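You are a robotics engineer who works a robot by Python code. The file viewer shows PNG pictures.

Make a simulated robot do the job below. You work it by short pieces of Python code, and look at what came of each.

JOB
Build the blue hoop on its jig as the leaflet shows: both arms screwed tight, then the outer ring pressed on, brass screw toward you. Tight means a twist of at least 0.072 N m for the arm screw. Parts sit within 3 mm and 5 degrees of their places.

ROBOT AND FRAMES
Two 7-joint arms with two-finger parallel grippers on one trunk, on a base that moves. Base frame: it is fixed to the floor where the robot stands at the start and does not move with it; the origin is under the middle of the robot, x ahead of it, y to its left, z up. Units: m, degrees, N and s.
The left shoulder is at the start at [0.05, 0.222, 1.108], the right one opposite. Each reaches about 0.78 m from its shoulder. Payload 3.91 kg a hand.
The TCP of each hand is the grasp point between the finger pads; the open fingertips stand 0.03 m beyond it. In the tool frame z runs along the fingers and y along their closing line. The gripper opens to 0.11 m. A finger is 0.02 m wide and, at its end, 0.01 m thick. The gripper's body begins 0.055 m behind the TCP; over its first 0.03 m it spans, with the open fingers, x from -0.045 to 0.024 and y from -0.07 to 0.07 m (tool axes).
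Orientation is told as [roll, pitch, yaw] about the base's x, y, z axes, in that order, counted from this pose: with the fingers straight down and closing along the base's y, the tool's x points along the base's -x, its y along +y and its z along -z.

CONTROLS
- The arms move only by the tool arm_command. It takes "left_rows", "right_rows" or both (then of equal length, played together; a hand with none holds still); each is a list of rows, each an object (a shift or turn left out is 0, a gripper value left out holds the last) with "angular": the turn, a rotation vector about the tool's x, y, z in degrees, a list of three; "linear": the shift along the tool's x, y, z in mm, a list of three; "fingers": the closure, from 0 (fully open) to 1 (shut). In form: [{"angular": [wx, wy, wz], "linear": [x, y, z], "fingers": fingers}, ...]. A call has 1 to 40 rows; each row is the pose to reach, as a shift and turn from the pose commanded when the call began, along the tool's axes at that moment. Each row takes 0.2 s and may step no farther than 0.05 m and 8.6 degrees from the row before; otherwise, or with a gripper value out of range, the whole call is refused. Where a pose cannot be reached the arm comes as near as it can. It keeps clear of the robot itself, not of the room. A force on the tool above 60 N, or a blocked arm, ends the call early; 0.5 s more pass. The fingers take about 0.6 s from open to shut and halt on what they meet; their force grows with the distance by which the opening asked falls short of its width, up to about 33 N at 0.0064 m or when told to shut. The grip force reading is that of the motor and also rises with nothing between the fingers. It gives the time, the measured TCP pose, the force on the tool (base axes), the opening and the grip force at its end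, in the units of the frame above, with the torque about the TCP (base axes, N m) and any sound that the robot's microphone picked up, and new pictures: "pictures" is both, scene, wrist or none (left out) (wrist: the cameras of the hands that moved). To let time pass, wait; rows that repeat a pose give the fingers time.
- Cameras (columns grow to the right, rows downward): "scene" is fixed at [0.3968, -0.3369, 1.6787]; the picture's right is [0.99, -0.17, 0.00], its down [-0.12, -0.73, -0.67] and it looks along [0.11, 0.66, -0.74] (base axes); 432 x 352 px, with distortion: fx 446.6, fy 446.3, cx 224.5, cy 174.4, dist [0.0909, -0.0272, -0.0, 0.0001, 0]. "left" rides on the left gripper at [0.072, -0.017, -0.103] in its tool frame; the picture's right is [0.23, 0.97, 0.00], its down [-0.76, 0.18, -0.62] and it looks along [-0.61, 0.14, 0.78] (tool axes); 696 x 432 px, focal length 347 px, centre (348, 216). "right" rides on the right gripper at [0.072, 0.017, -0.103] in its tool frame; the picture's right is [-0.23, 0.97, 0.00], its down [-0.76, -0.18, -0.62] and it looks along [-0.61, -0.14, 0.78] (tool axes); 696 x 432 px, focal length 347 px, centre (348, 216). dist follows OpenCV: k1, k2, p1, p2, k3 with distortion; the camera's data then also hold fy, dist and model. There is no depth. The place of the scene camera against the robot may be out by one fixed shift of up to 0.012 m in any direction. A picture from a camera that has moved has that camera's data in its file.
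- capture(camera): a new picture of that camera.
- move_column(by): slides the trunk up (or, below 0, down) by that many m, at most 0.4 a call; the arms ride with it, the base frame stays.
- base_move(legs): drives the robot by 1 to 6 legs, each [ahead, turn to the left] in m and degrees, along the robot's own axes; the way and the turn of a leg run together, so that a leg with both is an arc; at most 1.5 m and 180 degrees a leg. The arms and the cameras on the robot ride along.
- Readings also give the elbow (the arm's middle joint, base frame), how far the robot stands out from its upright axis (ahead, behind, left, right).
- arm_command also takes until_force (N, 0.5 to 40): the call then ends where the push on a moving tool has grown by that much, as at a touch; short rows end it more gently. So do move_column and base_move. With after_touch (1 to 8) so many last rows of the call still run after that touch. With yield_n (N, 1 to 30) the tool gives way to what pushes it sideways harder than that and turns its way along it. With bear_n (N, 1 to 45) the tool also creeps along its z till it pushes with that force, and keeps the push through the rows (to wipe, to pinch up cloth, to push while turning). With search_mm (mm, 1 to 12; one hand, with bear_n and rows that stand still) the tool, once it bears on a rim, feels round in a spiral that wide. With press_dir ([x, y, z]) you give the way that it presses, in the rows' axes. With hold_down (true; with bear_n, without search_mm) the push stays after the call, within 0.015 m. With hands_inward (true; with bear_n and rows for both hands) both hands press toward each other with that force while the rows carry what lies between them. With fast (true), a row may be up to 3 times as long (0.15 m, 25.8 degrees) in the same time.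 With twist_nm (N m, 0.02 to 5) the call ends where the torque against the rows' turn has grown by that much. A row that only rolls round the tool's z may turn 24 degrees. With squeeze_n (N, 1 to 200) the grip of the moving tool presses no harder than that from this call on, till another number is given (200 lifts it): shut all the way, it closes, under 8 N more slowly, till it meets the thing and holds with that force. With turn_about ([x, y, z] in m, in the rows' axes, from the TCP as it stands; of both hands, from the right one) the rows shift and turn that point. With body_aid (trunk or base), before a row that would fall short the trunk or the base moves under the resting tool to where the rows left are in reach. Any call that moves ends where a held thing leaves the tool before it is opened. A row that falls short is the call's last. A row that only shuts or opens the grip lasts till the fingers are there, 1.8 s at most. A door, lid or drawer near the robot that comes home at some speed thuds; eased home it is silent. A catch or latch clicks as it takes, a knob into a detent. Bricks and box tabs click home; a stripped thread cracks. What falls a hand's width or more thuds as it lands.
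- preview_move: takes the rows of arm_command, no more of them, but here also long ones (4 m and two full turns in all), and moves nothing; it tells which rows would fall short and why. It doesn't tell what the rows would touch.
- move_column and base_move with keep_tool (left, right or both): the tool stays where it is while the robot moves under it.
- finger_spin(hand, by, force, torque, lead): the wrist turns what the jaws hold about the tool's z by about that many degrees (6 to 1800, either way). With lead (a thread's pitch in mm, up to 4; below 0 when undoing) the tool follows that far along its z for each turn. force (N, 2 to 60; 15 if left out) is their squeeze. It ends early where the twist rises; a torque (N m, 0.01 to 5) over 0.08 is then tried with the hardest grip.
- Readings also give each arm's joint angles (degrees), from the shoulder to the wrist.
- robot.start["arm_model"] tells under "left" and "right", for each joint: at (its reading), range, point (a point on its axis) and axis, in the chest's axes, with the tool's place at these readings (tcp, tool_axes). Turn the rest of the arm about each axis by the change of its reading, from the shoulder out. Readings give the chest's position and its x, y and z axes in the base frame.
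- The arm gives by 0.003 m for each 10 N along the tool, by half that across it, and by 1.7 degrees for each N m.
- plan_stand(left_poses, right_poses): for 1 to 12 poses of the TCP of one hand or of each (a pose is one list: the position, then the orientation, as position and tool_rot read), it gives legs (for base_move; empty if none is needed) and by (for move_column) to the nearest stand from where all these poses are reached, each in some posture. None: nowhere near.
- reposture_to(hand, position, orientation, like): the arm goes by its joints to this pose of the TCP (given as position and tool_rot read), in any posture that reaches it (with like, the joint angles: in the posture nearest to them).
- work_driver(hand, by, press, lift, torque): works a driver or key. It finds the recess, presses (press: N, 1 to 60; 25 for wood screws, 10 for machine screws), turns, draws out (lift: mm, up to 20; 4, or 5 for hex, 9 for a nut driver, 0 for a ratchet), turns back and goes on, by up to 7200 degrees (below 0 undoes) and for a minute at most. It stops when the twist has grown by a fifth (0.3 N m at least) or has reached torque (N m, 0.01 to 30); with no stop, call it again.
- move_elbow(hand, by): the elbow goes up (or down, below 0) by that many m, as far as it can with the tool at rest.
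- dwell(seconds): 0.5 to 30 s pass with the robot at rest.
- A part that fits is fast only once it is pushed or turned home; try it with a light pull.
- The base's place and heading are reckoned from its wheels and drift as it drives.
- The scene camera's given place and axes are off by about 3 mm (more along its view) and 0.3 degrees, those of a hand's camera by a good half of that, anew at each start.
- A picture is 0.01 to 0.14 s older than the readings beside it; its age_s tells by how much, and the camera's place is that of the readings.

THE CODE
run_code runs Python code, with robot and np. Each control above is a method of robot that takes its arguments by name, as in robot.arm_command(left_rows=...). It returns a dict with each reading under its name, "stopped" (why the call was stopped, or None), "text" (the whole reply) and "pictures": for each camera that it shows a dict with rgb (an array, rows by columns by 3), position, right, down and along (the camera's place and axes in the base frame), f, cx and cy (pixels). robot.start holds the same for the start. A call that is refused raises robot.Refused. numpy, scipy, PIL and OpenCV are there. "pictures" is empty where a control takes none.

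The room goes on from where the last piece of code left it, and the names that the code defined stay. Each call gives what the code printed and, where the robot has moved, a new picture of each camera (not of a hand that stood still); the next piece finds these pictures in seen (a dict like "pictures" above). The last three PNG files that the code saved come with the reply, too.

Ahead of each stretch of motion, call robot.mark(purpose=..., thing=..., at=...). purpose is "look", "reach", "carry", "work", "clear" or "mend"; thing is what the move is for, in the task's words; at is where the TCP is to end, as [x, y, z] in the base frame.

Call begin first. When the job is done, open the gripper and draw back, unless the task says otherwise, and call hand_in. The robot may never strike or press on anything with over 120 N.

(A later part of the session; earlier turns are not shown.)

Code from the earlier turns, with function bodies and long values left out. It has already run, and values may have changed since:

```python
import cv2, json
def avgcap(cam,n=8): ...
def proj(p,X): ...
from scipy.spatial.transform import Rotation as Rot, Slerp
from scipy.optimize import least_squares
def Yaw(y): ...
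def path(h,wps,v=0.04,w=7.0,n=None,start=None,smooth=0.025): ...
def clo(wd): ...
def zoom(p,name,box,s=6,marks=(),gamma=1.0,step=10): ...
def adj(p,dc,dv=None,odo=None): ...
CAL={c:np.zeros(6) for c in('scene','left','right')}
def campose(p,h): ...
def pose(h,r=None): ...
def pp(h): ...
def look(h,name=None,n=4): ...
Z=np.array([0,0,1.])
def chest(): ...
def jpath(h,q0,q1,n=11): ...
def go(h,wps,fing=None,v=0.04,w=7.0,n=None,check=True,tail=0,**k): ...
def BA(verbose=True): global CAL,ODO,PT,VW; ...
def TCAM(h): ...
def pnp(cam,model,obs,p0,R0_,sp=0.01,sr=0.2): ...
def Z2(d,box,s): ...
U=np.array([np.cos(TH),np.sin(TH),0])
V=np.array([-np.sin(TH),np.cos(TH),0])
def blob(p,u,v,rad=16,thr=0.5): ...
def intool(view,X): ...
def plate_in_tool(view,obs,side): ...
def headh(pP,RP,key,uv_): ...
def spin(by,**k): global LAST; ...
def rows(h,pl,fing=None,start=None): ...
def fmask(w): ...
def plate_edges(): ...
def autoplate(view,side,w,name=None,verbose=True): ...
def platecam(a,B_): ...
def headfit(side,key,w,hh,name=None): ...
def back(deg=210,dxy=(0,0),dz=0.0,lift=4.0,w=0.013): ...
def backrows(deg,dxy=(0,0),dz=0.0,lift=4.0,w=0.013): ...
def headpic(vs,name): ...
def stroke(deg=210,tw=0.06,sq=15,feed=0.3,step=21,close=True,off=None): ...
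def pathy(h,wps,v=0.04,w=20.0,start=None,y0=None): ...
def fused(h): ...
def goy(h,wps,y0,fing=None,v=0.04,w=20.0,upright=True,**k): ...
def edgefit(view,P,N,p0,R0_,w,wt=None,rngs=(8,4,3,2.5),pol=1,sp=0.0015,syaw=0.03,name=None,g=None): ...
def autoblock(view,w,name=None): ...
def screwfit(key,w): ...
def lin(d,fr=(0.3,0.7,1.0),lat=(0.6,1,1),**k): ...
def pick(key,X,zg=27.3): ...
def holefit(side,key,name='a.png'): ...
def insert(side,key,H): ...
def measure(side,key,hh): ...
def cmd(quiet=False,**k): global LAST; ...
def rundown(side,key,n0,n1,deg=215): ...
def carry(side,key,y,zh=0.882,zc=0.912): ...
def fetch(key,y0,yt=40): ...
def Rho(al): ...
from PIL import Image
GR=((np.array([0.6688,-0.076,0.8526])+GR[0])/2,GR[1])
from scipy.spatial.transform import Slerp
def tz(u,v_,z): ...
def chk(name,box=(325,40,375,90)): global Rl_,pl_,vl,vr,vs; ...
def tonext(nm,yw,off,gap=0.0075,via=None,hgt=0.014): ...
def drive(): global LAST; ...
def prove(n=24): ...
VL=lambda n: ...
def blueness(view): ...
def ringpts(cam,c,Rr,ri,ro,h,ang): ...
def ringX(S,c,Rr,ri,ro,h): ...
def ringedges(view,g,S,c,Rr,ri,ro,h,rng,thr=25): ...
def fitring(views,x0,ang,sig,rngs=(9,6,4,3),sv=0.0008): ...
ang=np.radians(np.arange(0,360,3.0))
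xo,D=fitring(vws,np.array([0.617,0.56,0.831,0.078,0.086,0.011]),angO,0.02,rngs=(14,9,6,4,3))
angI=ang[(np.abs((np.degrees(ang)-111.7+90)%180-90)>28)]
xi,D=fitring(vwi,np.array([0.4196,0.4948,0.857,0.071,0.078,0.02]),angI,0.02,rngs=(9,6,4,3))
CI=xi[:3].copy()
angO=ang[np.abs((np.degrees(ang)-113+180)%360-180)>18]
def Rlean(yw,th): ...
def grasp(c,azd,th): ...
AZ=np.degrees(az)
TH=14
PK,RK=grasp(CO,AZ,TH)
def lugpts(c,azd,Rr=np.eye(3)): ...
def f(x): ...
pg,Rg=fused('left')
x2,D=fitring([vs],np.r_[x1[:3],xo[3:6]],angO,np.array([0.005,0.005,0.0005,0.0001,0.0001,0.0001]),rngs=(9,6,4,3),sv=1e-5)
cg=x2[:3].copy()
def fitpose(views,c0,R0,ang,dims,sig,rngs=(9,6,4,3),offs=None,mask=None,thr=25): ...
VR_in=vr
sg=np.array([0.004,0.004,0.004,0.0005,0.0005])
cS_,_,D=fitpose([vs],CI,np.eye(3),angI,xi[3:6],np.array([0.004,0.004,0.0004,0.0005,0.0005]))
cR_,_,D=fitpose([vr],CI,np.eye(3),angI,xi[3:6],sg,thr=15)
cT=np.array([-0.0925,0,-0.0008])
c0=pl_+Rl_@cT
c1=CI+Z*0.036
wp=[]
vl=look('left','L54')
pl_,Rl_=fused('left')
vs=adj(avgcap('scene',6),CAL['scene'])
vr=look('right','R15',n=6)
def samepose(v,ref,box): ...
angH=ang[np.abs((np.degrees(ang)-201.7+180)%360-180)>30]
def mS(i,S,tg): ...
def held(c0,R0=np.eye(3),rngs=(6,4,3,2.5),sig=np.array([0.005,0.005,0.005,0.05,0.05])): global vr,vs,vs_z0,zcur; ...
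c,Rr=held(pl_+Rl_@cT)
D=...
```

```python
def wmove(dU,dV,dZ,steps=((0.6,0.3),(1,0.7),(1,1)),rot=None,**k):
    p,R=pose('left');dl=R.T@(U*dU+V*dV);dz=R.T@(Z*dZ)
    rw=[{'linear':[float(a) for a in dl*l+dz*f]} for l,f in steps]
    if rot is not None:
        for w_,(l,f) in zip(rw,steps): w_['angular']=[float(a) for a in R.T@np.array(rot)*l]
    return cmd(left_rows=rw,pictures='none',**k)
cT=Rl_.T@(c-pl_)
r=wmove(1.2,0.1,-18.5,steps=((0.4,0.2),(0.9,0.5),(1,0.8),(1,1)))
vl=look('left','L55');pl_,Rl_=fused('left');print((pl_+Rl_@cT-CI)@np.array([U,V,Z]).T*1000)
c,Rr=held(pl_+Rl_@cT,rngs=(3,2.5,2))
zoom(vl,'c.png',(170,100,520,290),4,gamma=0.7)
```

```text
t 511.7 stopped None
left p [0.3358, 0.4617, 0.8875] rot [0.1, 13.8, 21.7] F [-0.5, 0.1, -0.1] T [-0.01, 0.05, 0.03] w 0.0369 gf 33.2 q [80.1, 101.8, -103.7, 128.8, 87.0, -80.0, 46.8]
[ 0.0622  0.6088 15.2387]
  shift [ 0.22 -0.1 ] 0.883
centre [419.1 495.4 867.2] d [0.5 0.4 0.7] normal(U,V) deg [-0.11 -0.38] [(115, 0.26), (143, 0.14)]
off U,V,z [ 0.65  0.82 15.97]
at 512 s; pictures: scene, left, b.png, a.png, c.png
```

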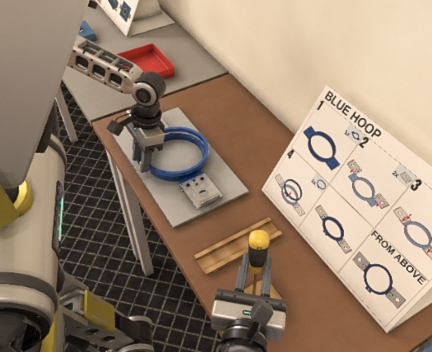

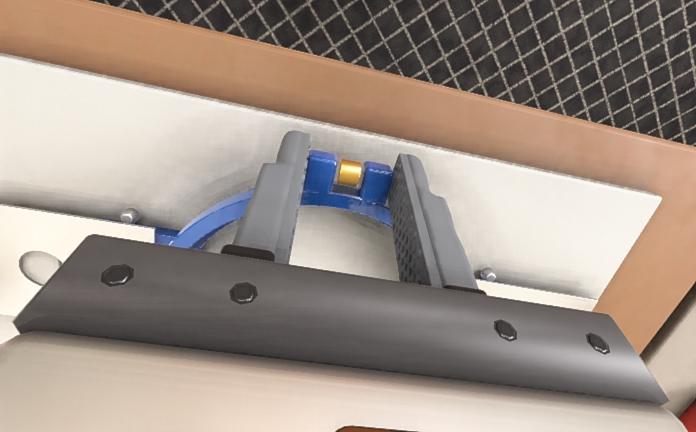

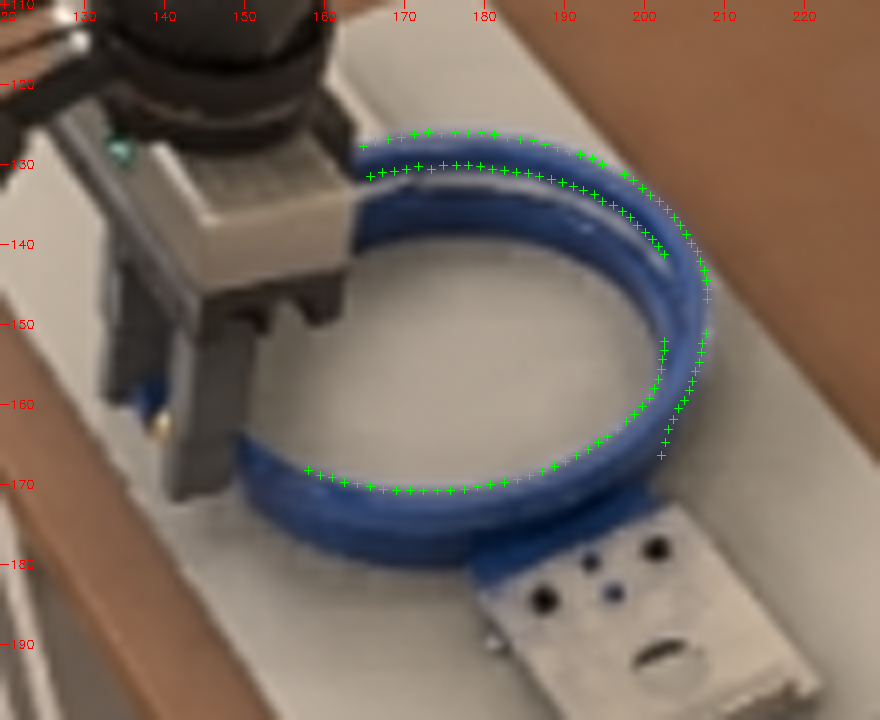

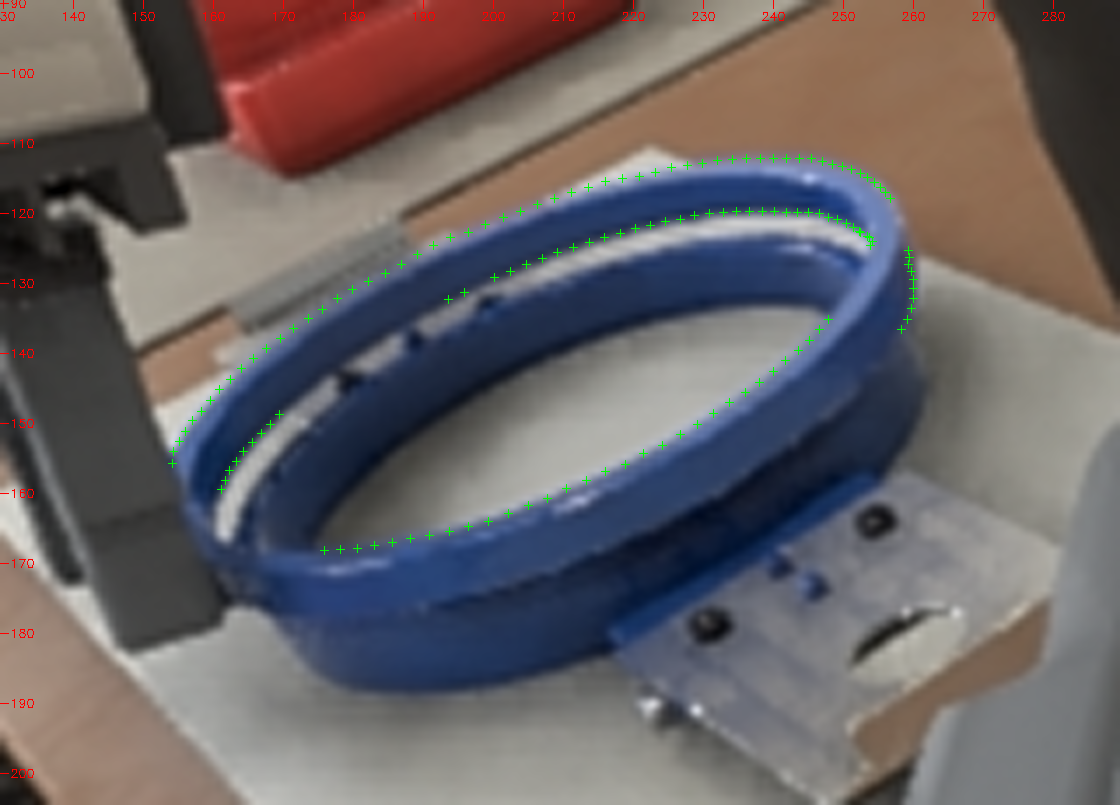

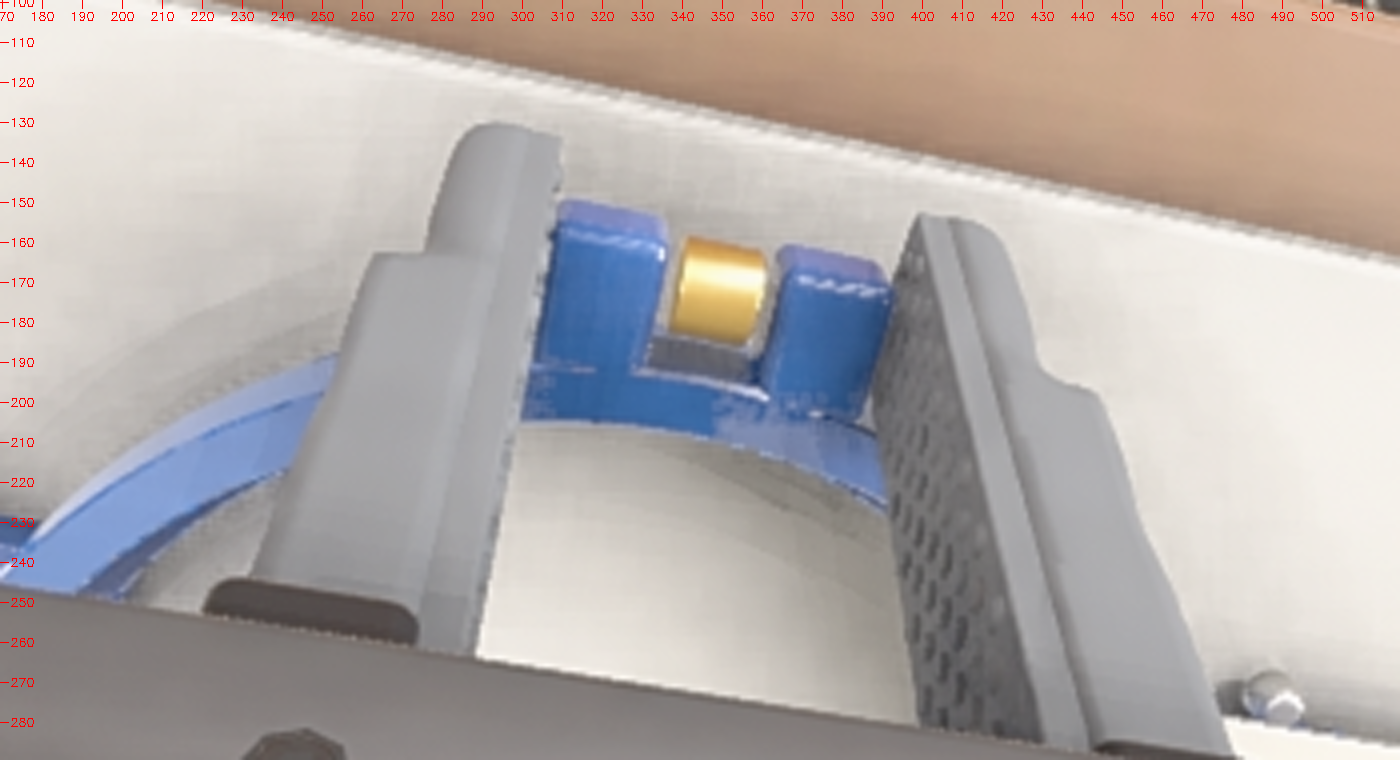

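```python
robot.mark(purpose="work",thing="outer ring, onto the inner ring",at=[0.3355,0.461,0.872])
r=wmove(-0.3,-0.7,-8.5,steps=((0.7,0.2),(1,0.4),(1,0.55),(1,0.7),(1,0.85),(1,1),(1,1),(1,1)),until_force=3)
print(r['left_mean force'])
vl=look('left','L56');pl_,Rl_=fused('left');print((pl_+Rl_@cT-CI)@np.array([U,V,Z]).T*1000)
c,Rr=held(pl_+Rl_@cT,rngs=(3,2.5,2))
zoom(vl,'c.png',(170,100,520,290),4,gamma=0.7)
```

```text
t 513.4 stopped None
left p [0.3357, 0.4625, 0.8818] rot [0.1, 13.8, 21.7] F [0.4, -0.7, -1.1] T [-0.01, 0.02, 0.0] w 0.0369 gf 33.0 q [79.3, 101.0, -104.5, 128.3, 86.2, -78.5, 47.2]
[0.19, 0.19, -0.3]
[0.6314 0.409  8.3558]
  shift [ 0.32 -0.07] 0.897
centre [419.1 494.4 859.6] d [-0.2 -0.6  0. ] normal(U,V) deg [-0.1  -0.21] [(93, 0.26), (102, 0.13)]
off U,V,z [ 0.25 -0.12  8.37]
at 513 s; pictures: scene, left, b.png, a.png, c.png
```

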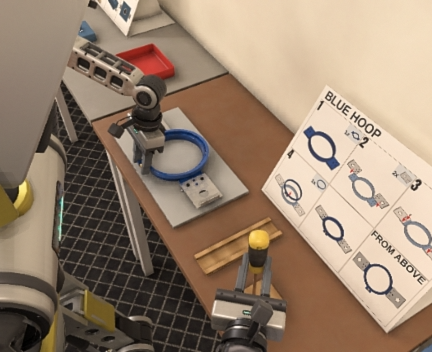

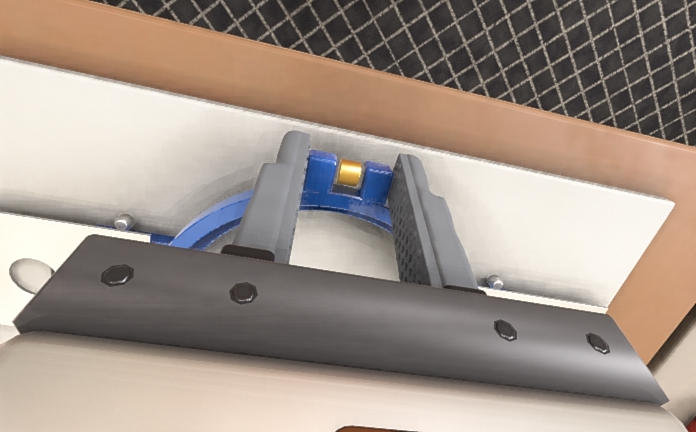

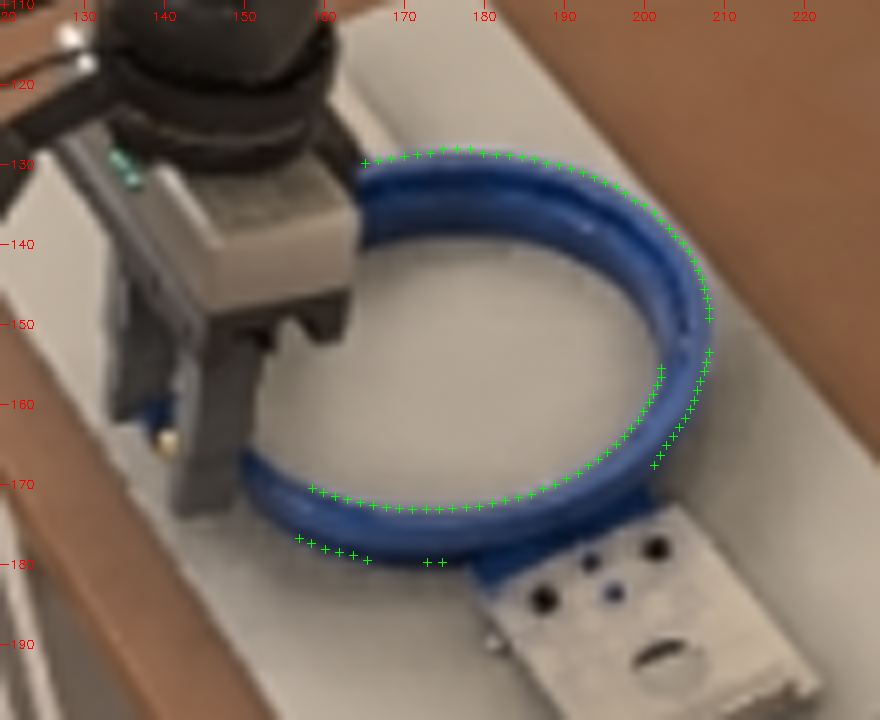

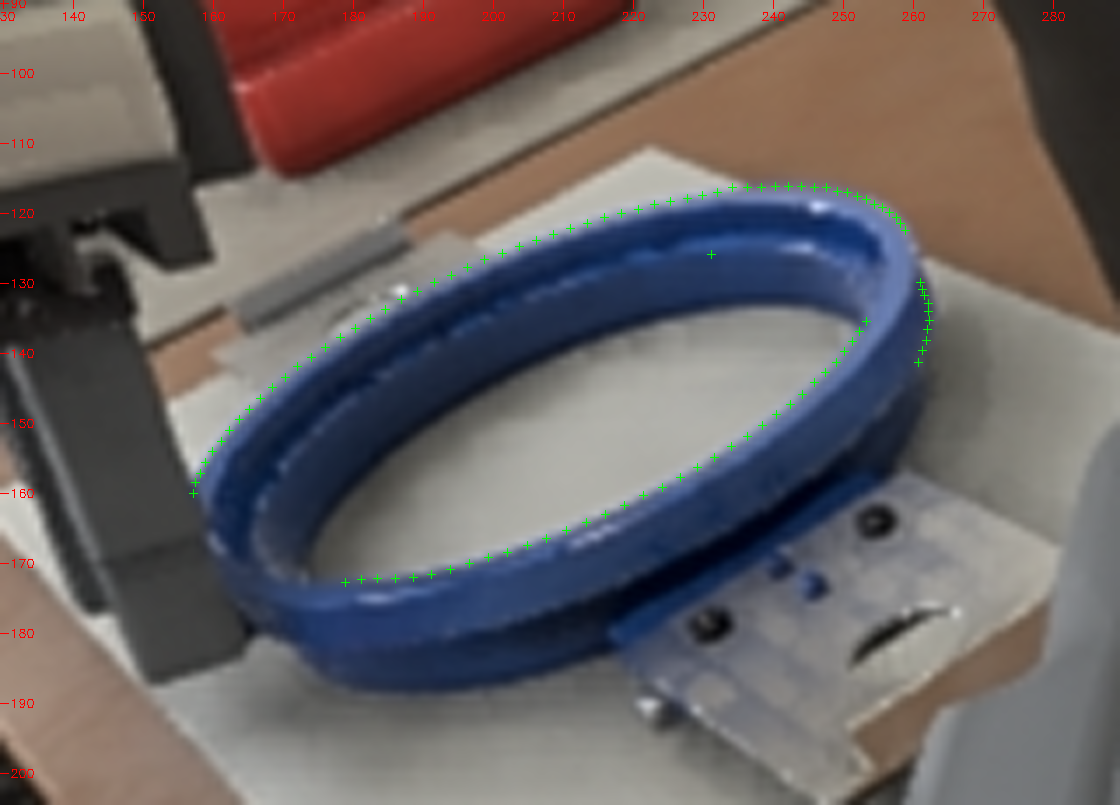

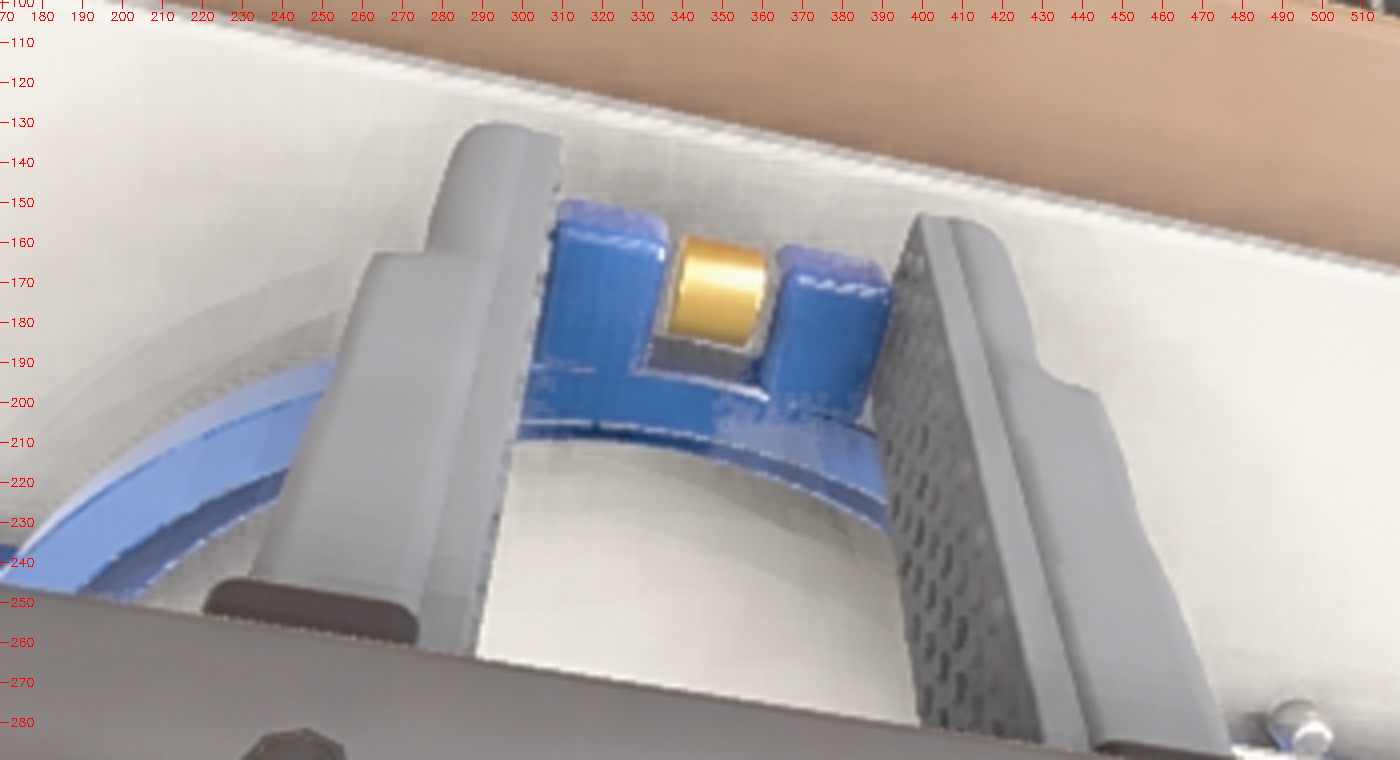

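```python
r=wmove(0,0,-11,steps=[(1,(i+1)/9) for i in range(9)],until_force=4)
vl=look('left','L57');pl_,Rl_=fused('left');print((pl_+Rl_@cT-CI)@np.array([U,V,Z]).T*1000)
c,Rr=held(pl_+Rl_@cT,rngs=(3,2.5,2))
zoom(vl,'c.png',(170,100,520,290),4,gamma=0.7)
```

```text
t 515.8 stopped stopped in row 9 (left hand): the force on the tool changed by as much as was asked; the commanded pose now lies on the row's line, as far along as the tool got
left p [0.335, 0.4607, 0.8712] rot [0.2, 13.6, 21.8] F [-0.5, 0.1, -1.0] T [-0.01, 0.1, 0.0] w 0.0369 gf 32.7 q [78.0, 100.2, -105.6, 127.7, 84.9, -76.3, 47.7]
  > heard: snap
[-0.2614 -0.4309 -0.5425]
  shift [ 0.45 -0.12] 0.909
centre [418.8 494.3 849.2] d [ 0.   0.4 -1.6] normal(U,V) deg [-0.23 -0.67] [(74, 0.25), (86, 0.14)]
off U,V,z [-0.09 -0.12 -2.09]
at 516 s; pictures: scene, left, b.png, a.png, c.png
```

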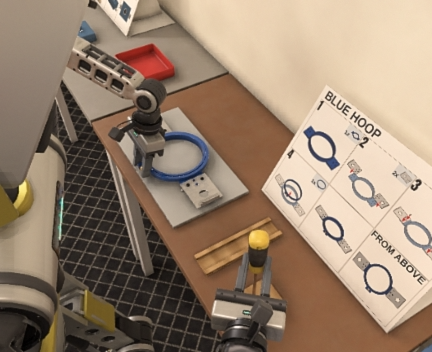

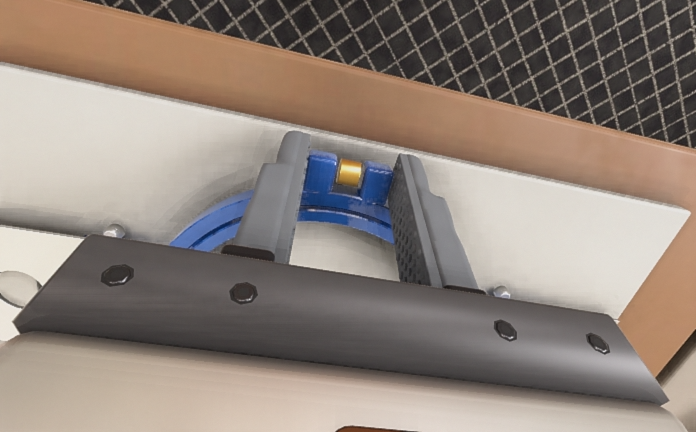

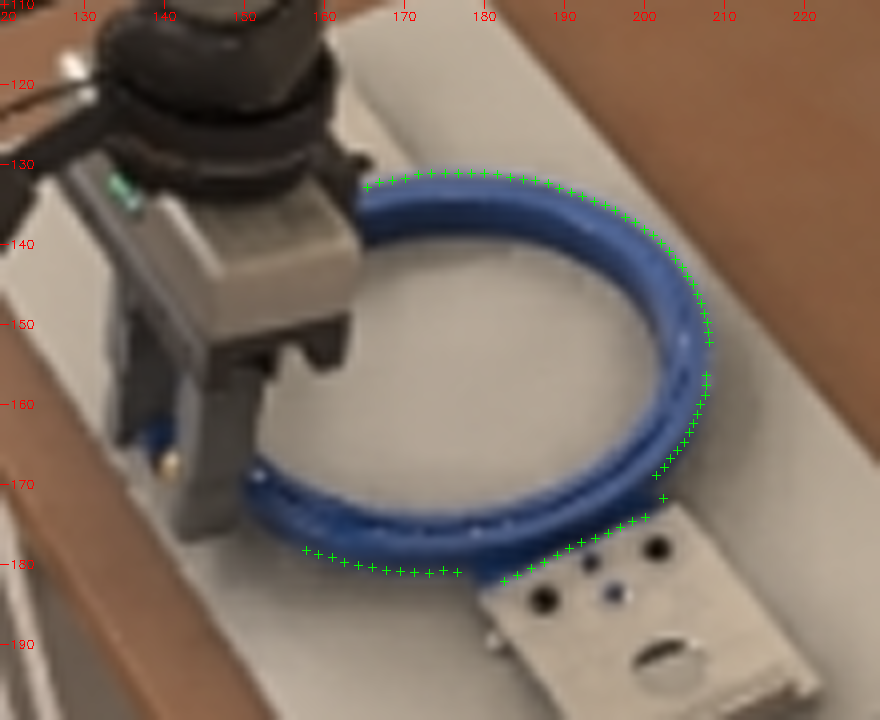

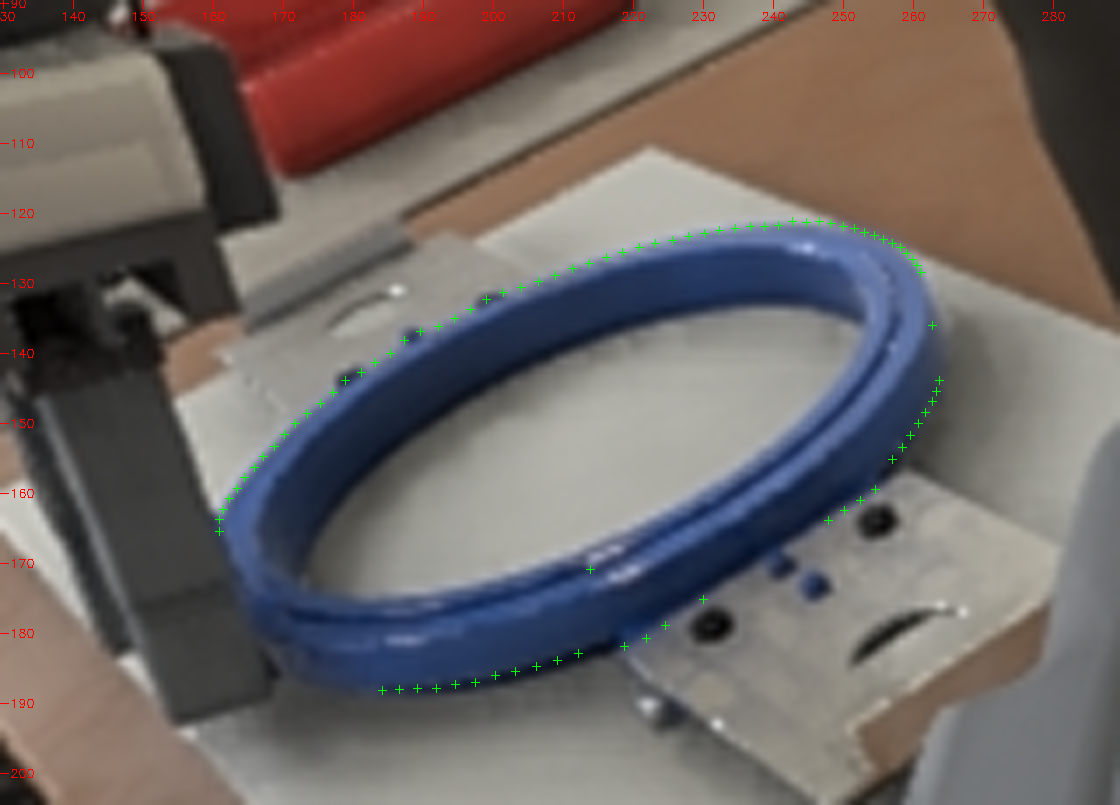

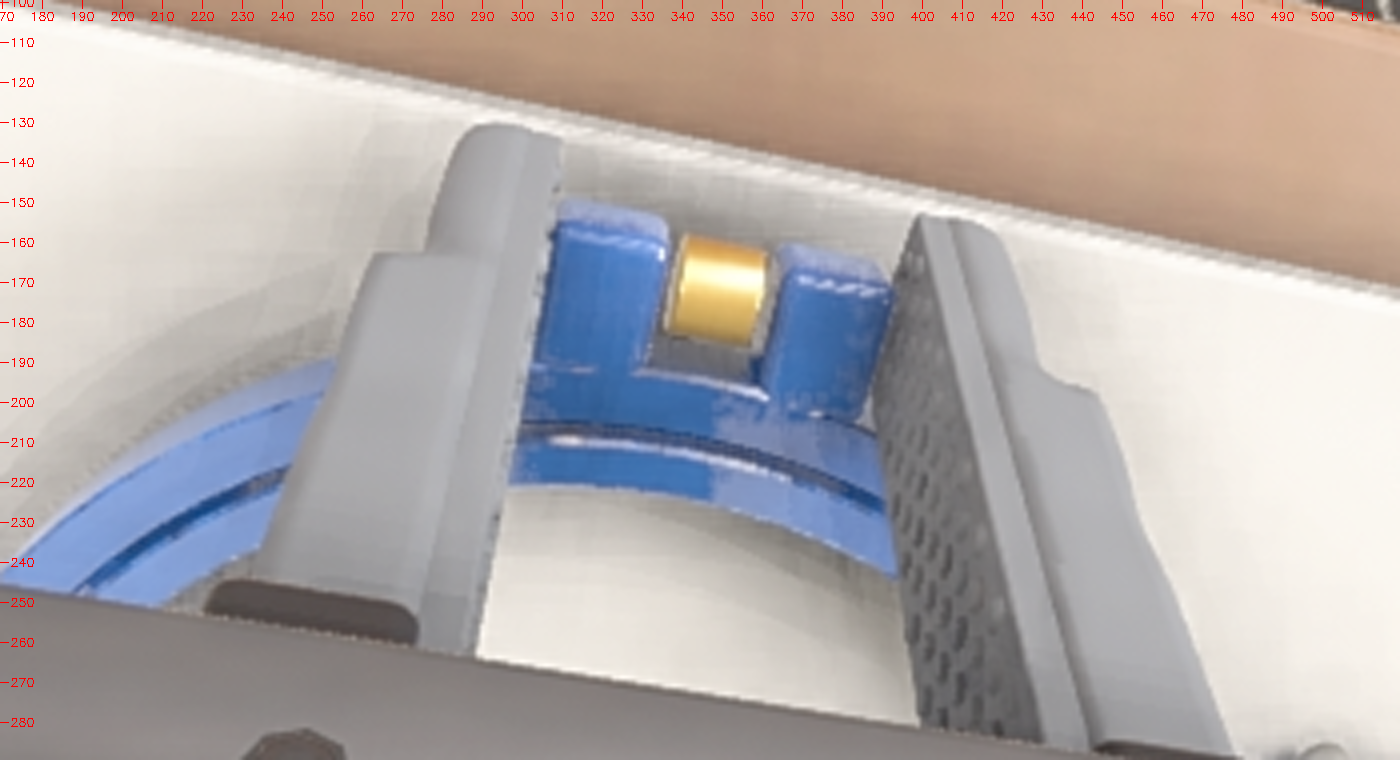

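```python
robot.mark(purpose="work",thing="outer ring, light pull to check",at=[0.335,0.4607,0.874])
r=wmove(0,0,3.0,steps=[(1,0.33),(1,0.66),(1,1),(1,1),(1,1)],until_force=6)
print(r['left_mean force'])
v2=look('left','L58');p2,_=fused('left');print('rose',(p2-pl_)*1000)
a=np.concatenate([cv2.resize(v['rgb'][170:270,90:410],None,fx=4,fy=4,interpolation=cv2.INTER_CUBIC) for v in (vl,v2)],0);Image.fromarray(a).save('c.png')
vr2=look('right',n=6)
a=np.concatenate([cv2.resize(v['rgb'][110:205,140:290],None,fx=6,fy=6,interpolation=cv2.INTER_CUBIC) for v in (vr,vr2)],0);Image.fromarray(a).save('a.png')
```

```text
t 517.0 stopped None
left p [0.3339, 0.4622, 0.874] rot [0.2, 14.0, 21.8] F [-0.6, -0.6, -3.5] T [-0.11, 0.29, -0.01] w 0.0369 gf 33.0 q [78.2, 100.3, -105.1, 127.7, 85.5, -77.1, 47.4]
[-0.32, -0.12, -3.38]
rose [-1.2708  0.8114  2.2964]
at 517 s; pictures: scene, c.png, a.png
```

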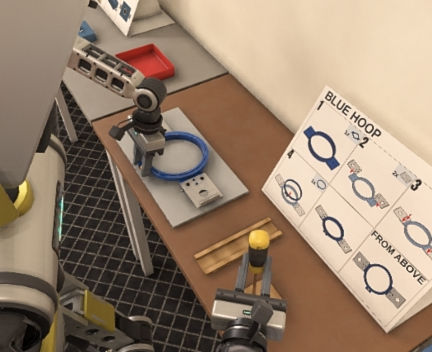

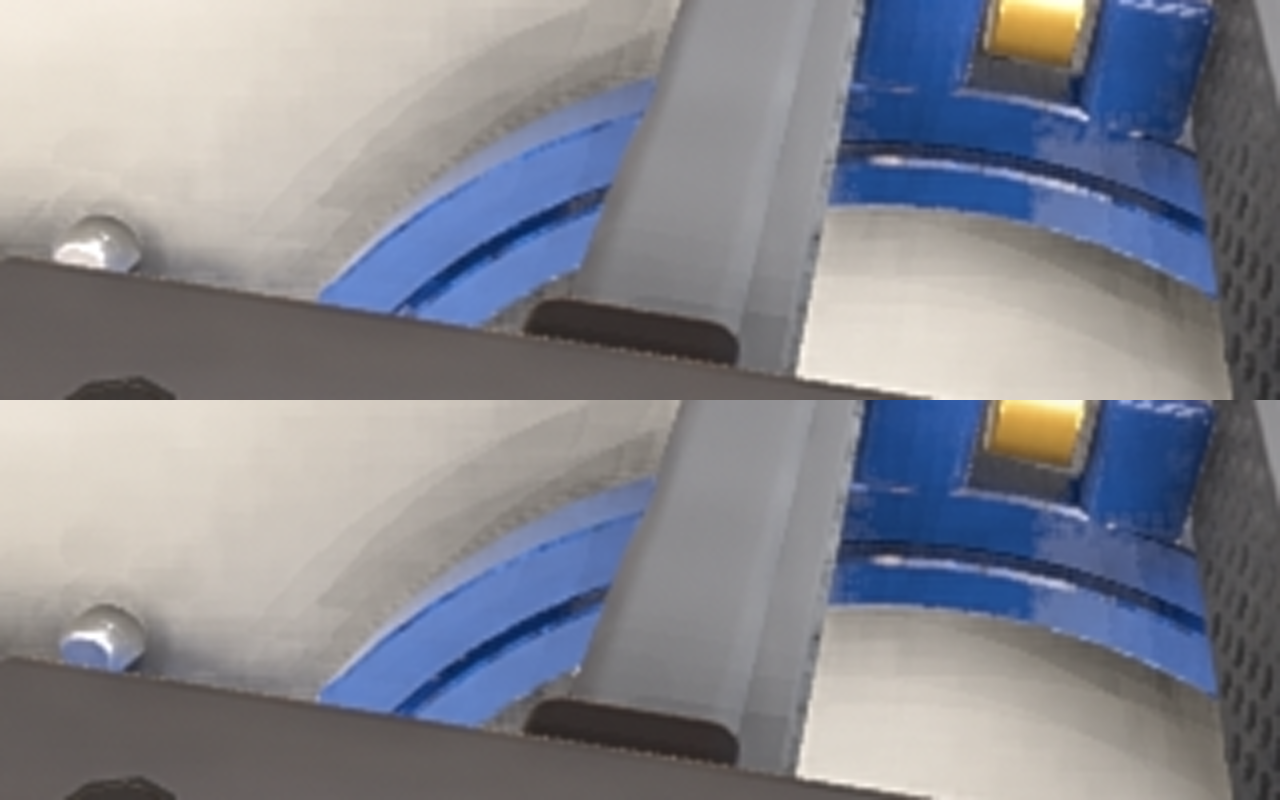

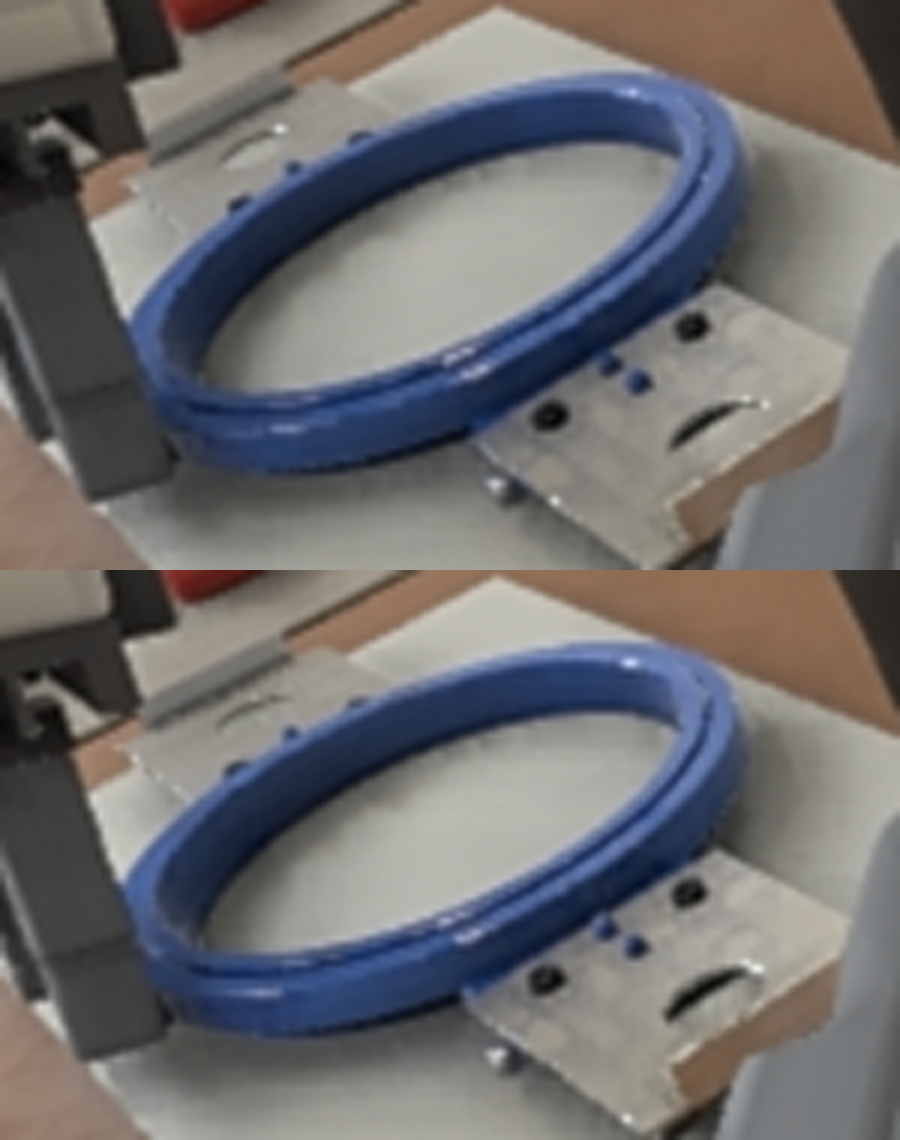

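```python
r=wmove(0.3,0,-3.3,steps=[(0.5,0.33),(1,0.66),(1,1),(1,1),(1,1)],until_force=8)
print(r['left_mean force'])
v3=look('left','L59');vr3=look('right',n=6)
a=np.concatenate([cv2.resize(v['rgb'][110:205,140:290],None,fx=6,fy=6,interpolation=cv2.INTER_CUBIC) for v in (VR_in,vr3)],0);Image.fromarray(a).save('a.png')
_=samepose(vr3,VR_in,(225,172,268,200));_=samepose(vr3,VR_in,(60,60,200,115))
a=np.concatenate([cv2.resize(v['rgb'][200:320,40:560],None,fx=2.5,fy=2.5,interpolation=cv2.INTER_CUBIC) for v in (vl,v3)],0);Image.fromarray(a).save('c.png')
```

```text
t 518.2 stopped None
left p [0.3347, 0.4614, 0.8722] rot [0.1, 13.3, 21.7] F [-1.7, -1.1, 0.2] T [0.06, -0.08, 0.01] w 0.0369 gf 32.7 q [77.9, 100.5, -105.4, 128.0, 84.6, -76.2, 47.6]
[-1.34, -0.67, -0.45]
  shift [ 0.37 -0.39] 0.88
  shift [ 0.3 -0.5] 0.553
at 518 s; pictures: scene, a.png, c.png
```

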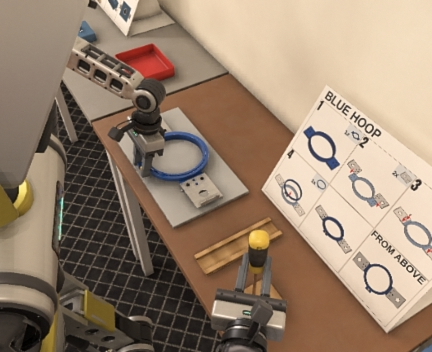

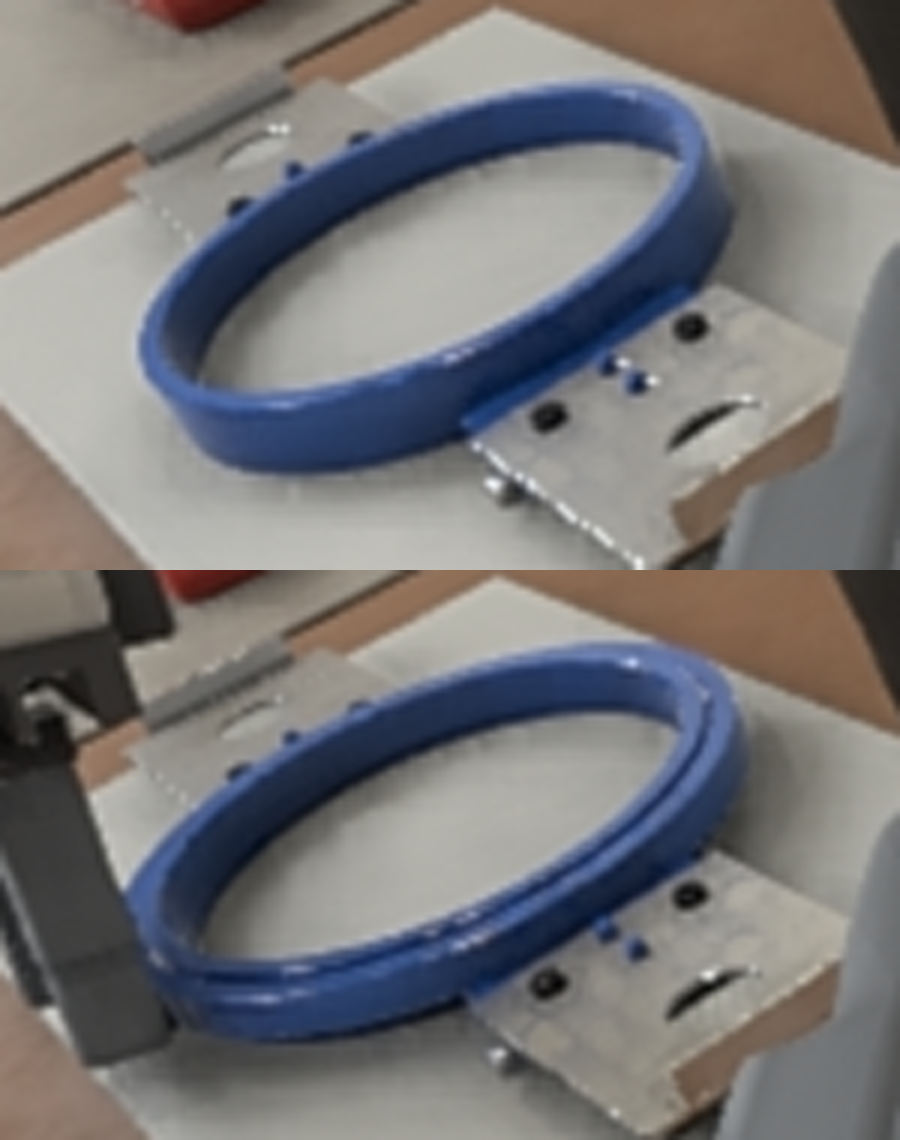

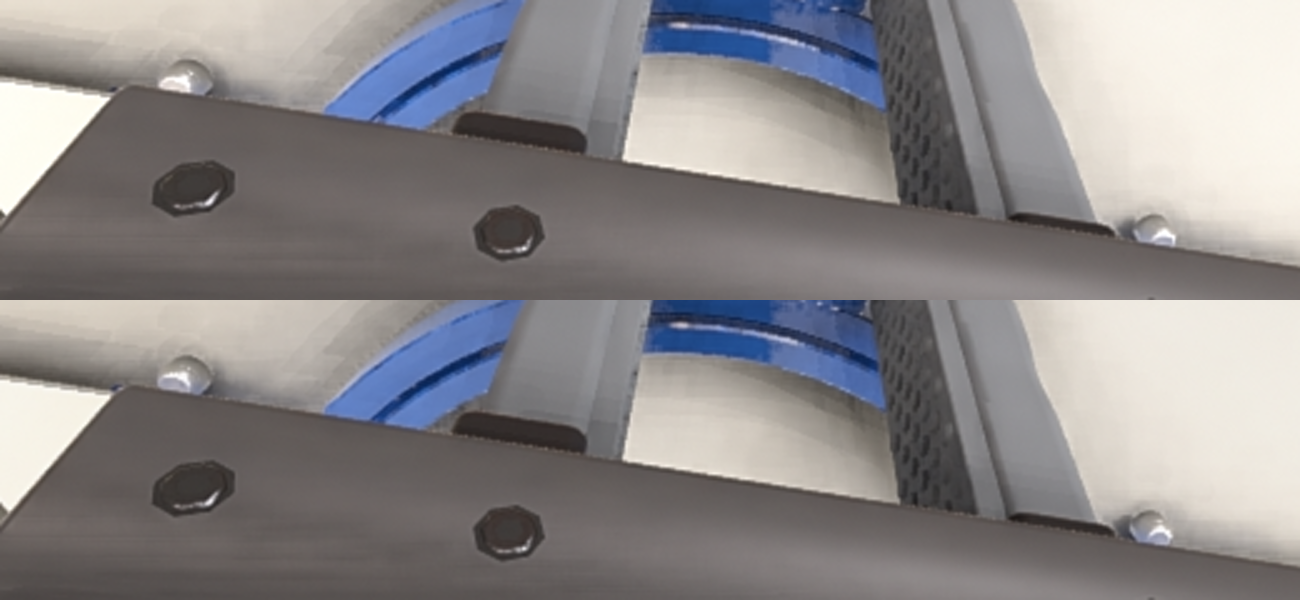

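```python
robot.mark(purpose="clear",thing="outer ring",at=[0.45,0.505,1.05])
r=cmd(left_rows=[{'fingers':clo(0.058)}],pictures='none')
stL=fused('left');stR=fused('right')
RG=Yaw(-157.1);sl=Slerp([0,1],Rot.from_matrix([RG,stR[1]]))
wR=[(np.array([0.62,-0.04,0.975]),sl(0.35).as_matrix()),(GR[0]+[0,0,0.055],RG),(GR[0]+[0,0,0.014],RG)]
plR=path('right',wR,v=0.035,w=7,start=stR);rwR=rows('right',plR,start=stR)
print(min((p+R@[-0.124,0,0.028])[2] for p,R in plR[:-3]))
wL=[(stL[0]-stL[1][:,2]*0.012+Z*0.035-U*0.002,stL[1]),(np.array([0.39,0.48,1.0]),Rlean(21.7,6)),(np.array([0.45,0.505,1.05]),Yaw(21.7))]
plL=path('left',wL,start=stL,n=len(plR));rwL=rows('left',plL,[clo(0.058)]*5+list(np.linspace(clo(0.058),0,len(plL)-5)),start=stL)
t=robot.preview_move(left_rows=rwL,right_rows=rwR)['text'];print(t)
if 'every row' in t:
    robot.mark(purpose="carry",thing="screwdriver, back to its place (left hand draws back)",at=[float(a) for a in GR[0]])
    r=cmd(left_rows=rwL,right_rows=rwR,pictures='none')
    vl=look('left','L60',n=6);vr=look('right','R16');pp('right')
    zoom(vl,'a.png',(130,0,570,230),3,gamma=0.9)
```

```text
t 518.8 stopped None
left p [0.3348, 0.4615, 0.8723] rot [0.2, 13.2, 21.8] F [-0.2, -0.5, 0.3] T [-0.01, -0.03, 0.0] w 0.0578 gf 0.0 q [77.9, 100.5, -105.4, 128.0, 84.6, -76.1, 47.6]
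0.8731470238096873
every row is in reach
t 522.7 stopped None
left p [0.4508, 0.5066, 1.0482] rot [0.0, 0.6, 21.7] F [-0.7, 0.4, 0.2] T [0.03, 0.01, -0.01] w 0.1098 gf 0.0 q [90.6, 91.0, -77.3, 113.2, 95.9, -102.6, 43.3]
right p [0.6704, -0.0752, 0.8662] rot [0.1, 0.0, -156.9] F [-0.7, 0.0, 0.1] T [0.06, -0.03, -0.07] w 0.0263 gf 32.8 q [72.2, 26.8, -82.1, 70.3, -105.1, 84.4, 21.3]
right pose [ 0.67   -0.0758  0.8664] [   0.32    0.09 -156.89]
at 523 s; pictures: scene, right, left, a.png
```

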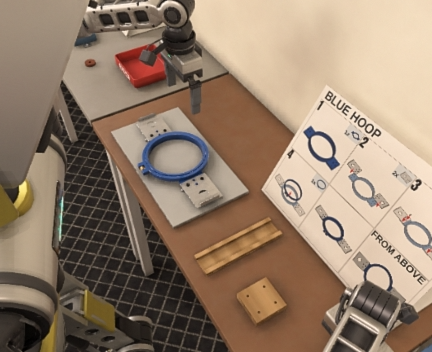

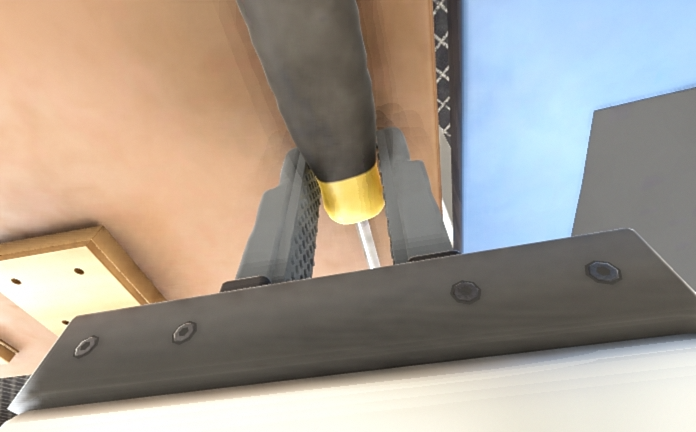

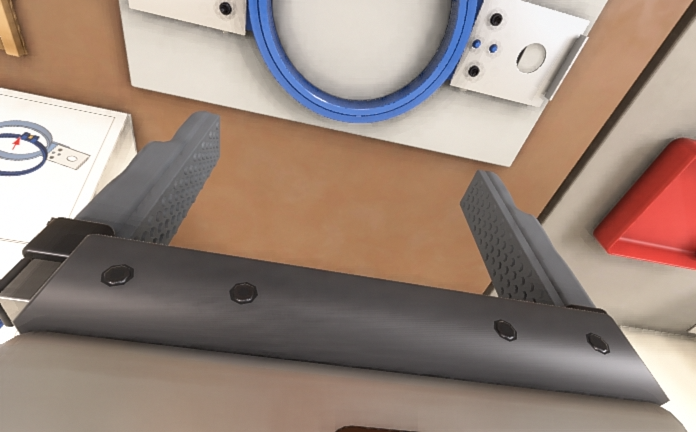

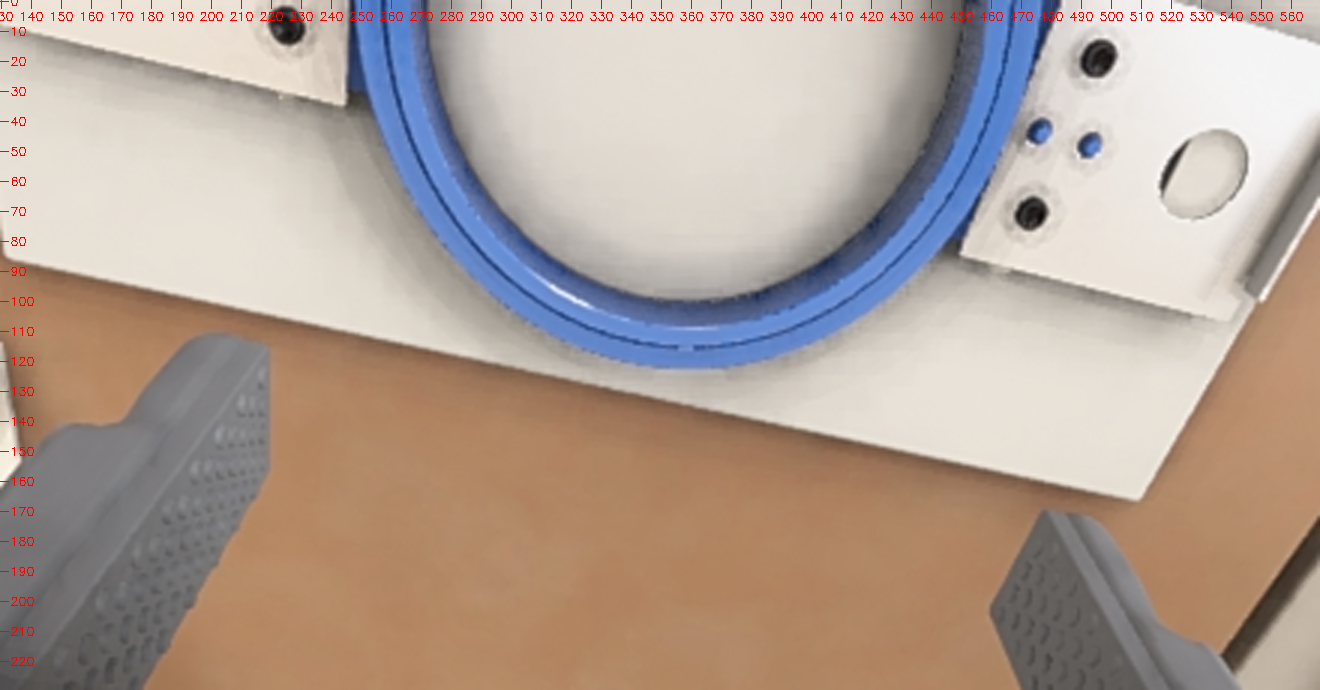

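```python
r=cmd(right_rows=[{'linear':[-1,-4,3]},{'linear':[-1,-7,7]},{'linear':[-1,-7,10]},{'linear':[-1,-7,12.5]},{'linear':[-1,-7,14.5]},{'linear':[-1,-7,16]}],until_force=3,pictures='none')
vr=look('right','R17');zoom(vr,'a.png',(200,0,500,300),3)
```

```text
t 524.2 stopped None
right p [0.6662, -0.0695, 0.8515] rot [0.1, 0.1, -156.9] F [-0.6, 0.5, -0.3] T [-0.01, -0.01, -0.04] w 0.0263 gf 33.3 q [70.7, 26.3, -82.7, 70.4, -106.1, 82.7, 22.2]
at 524 s; pictures: scene, right, a.png
```

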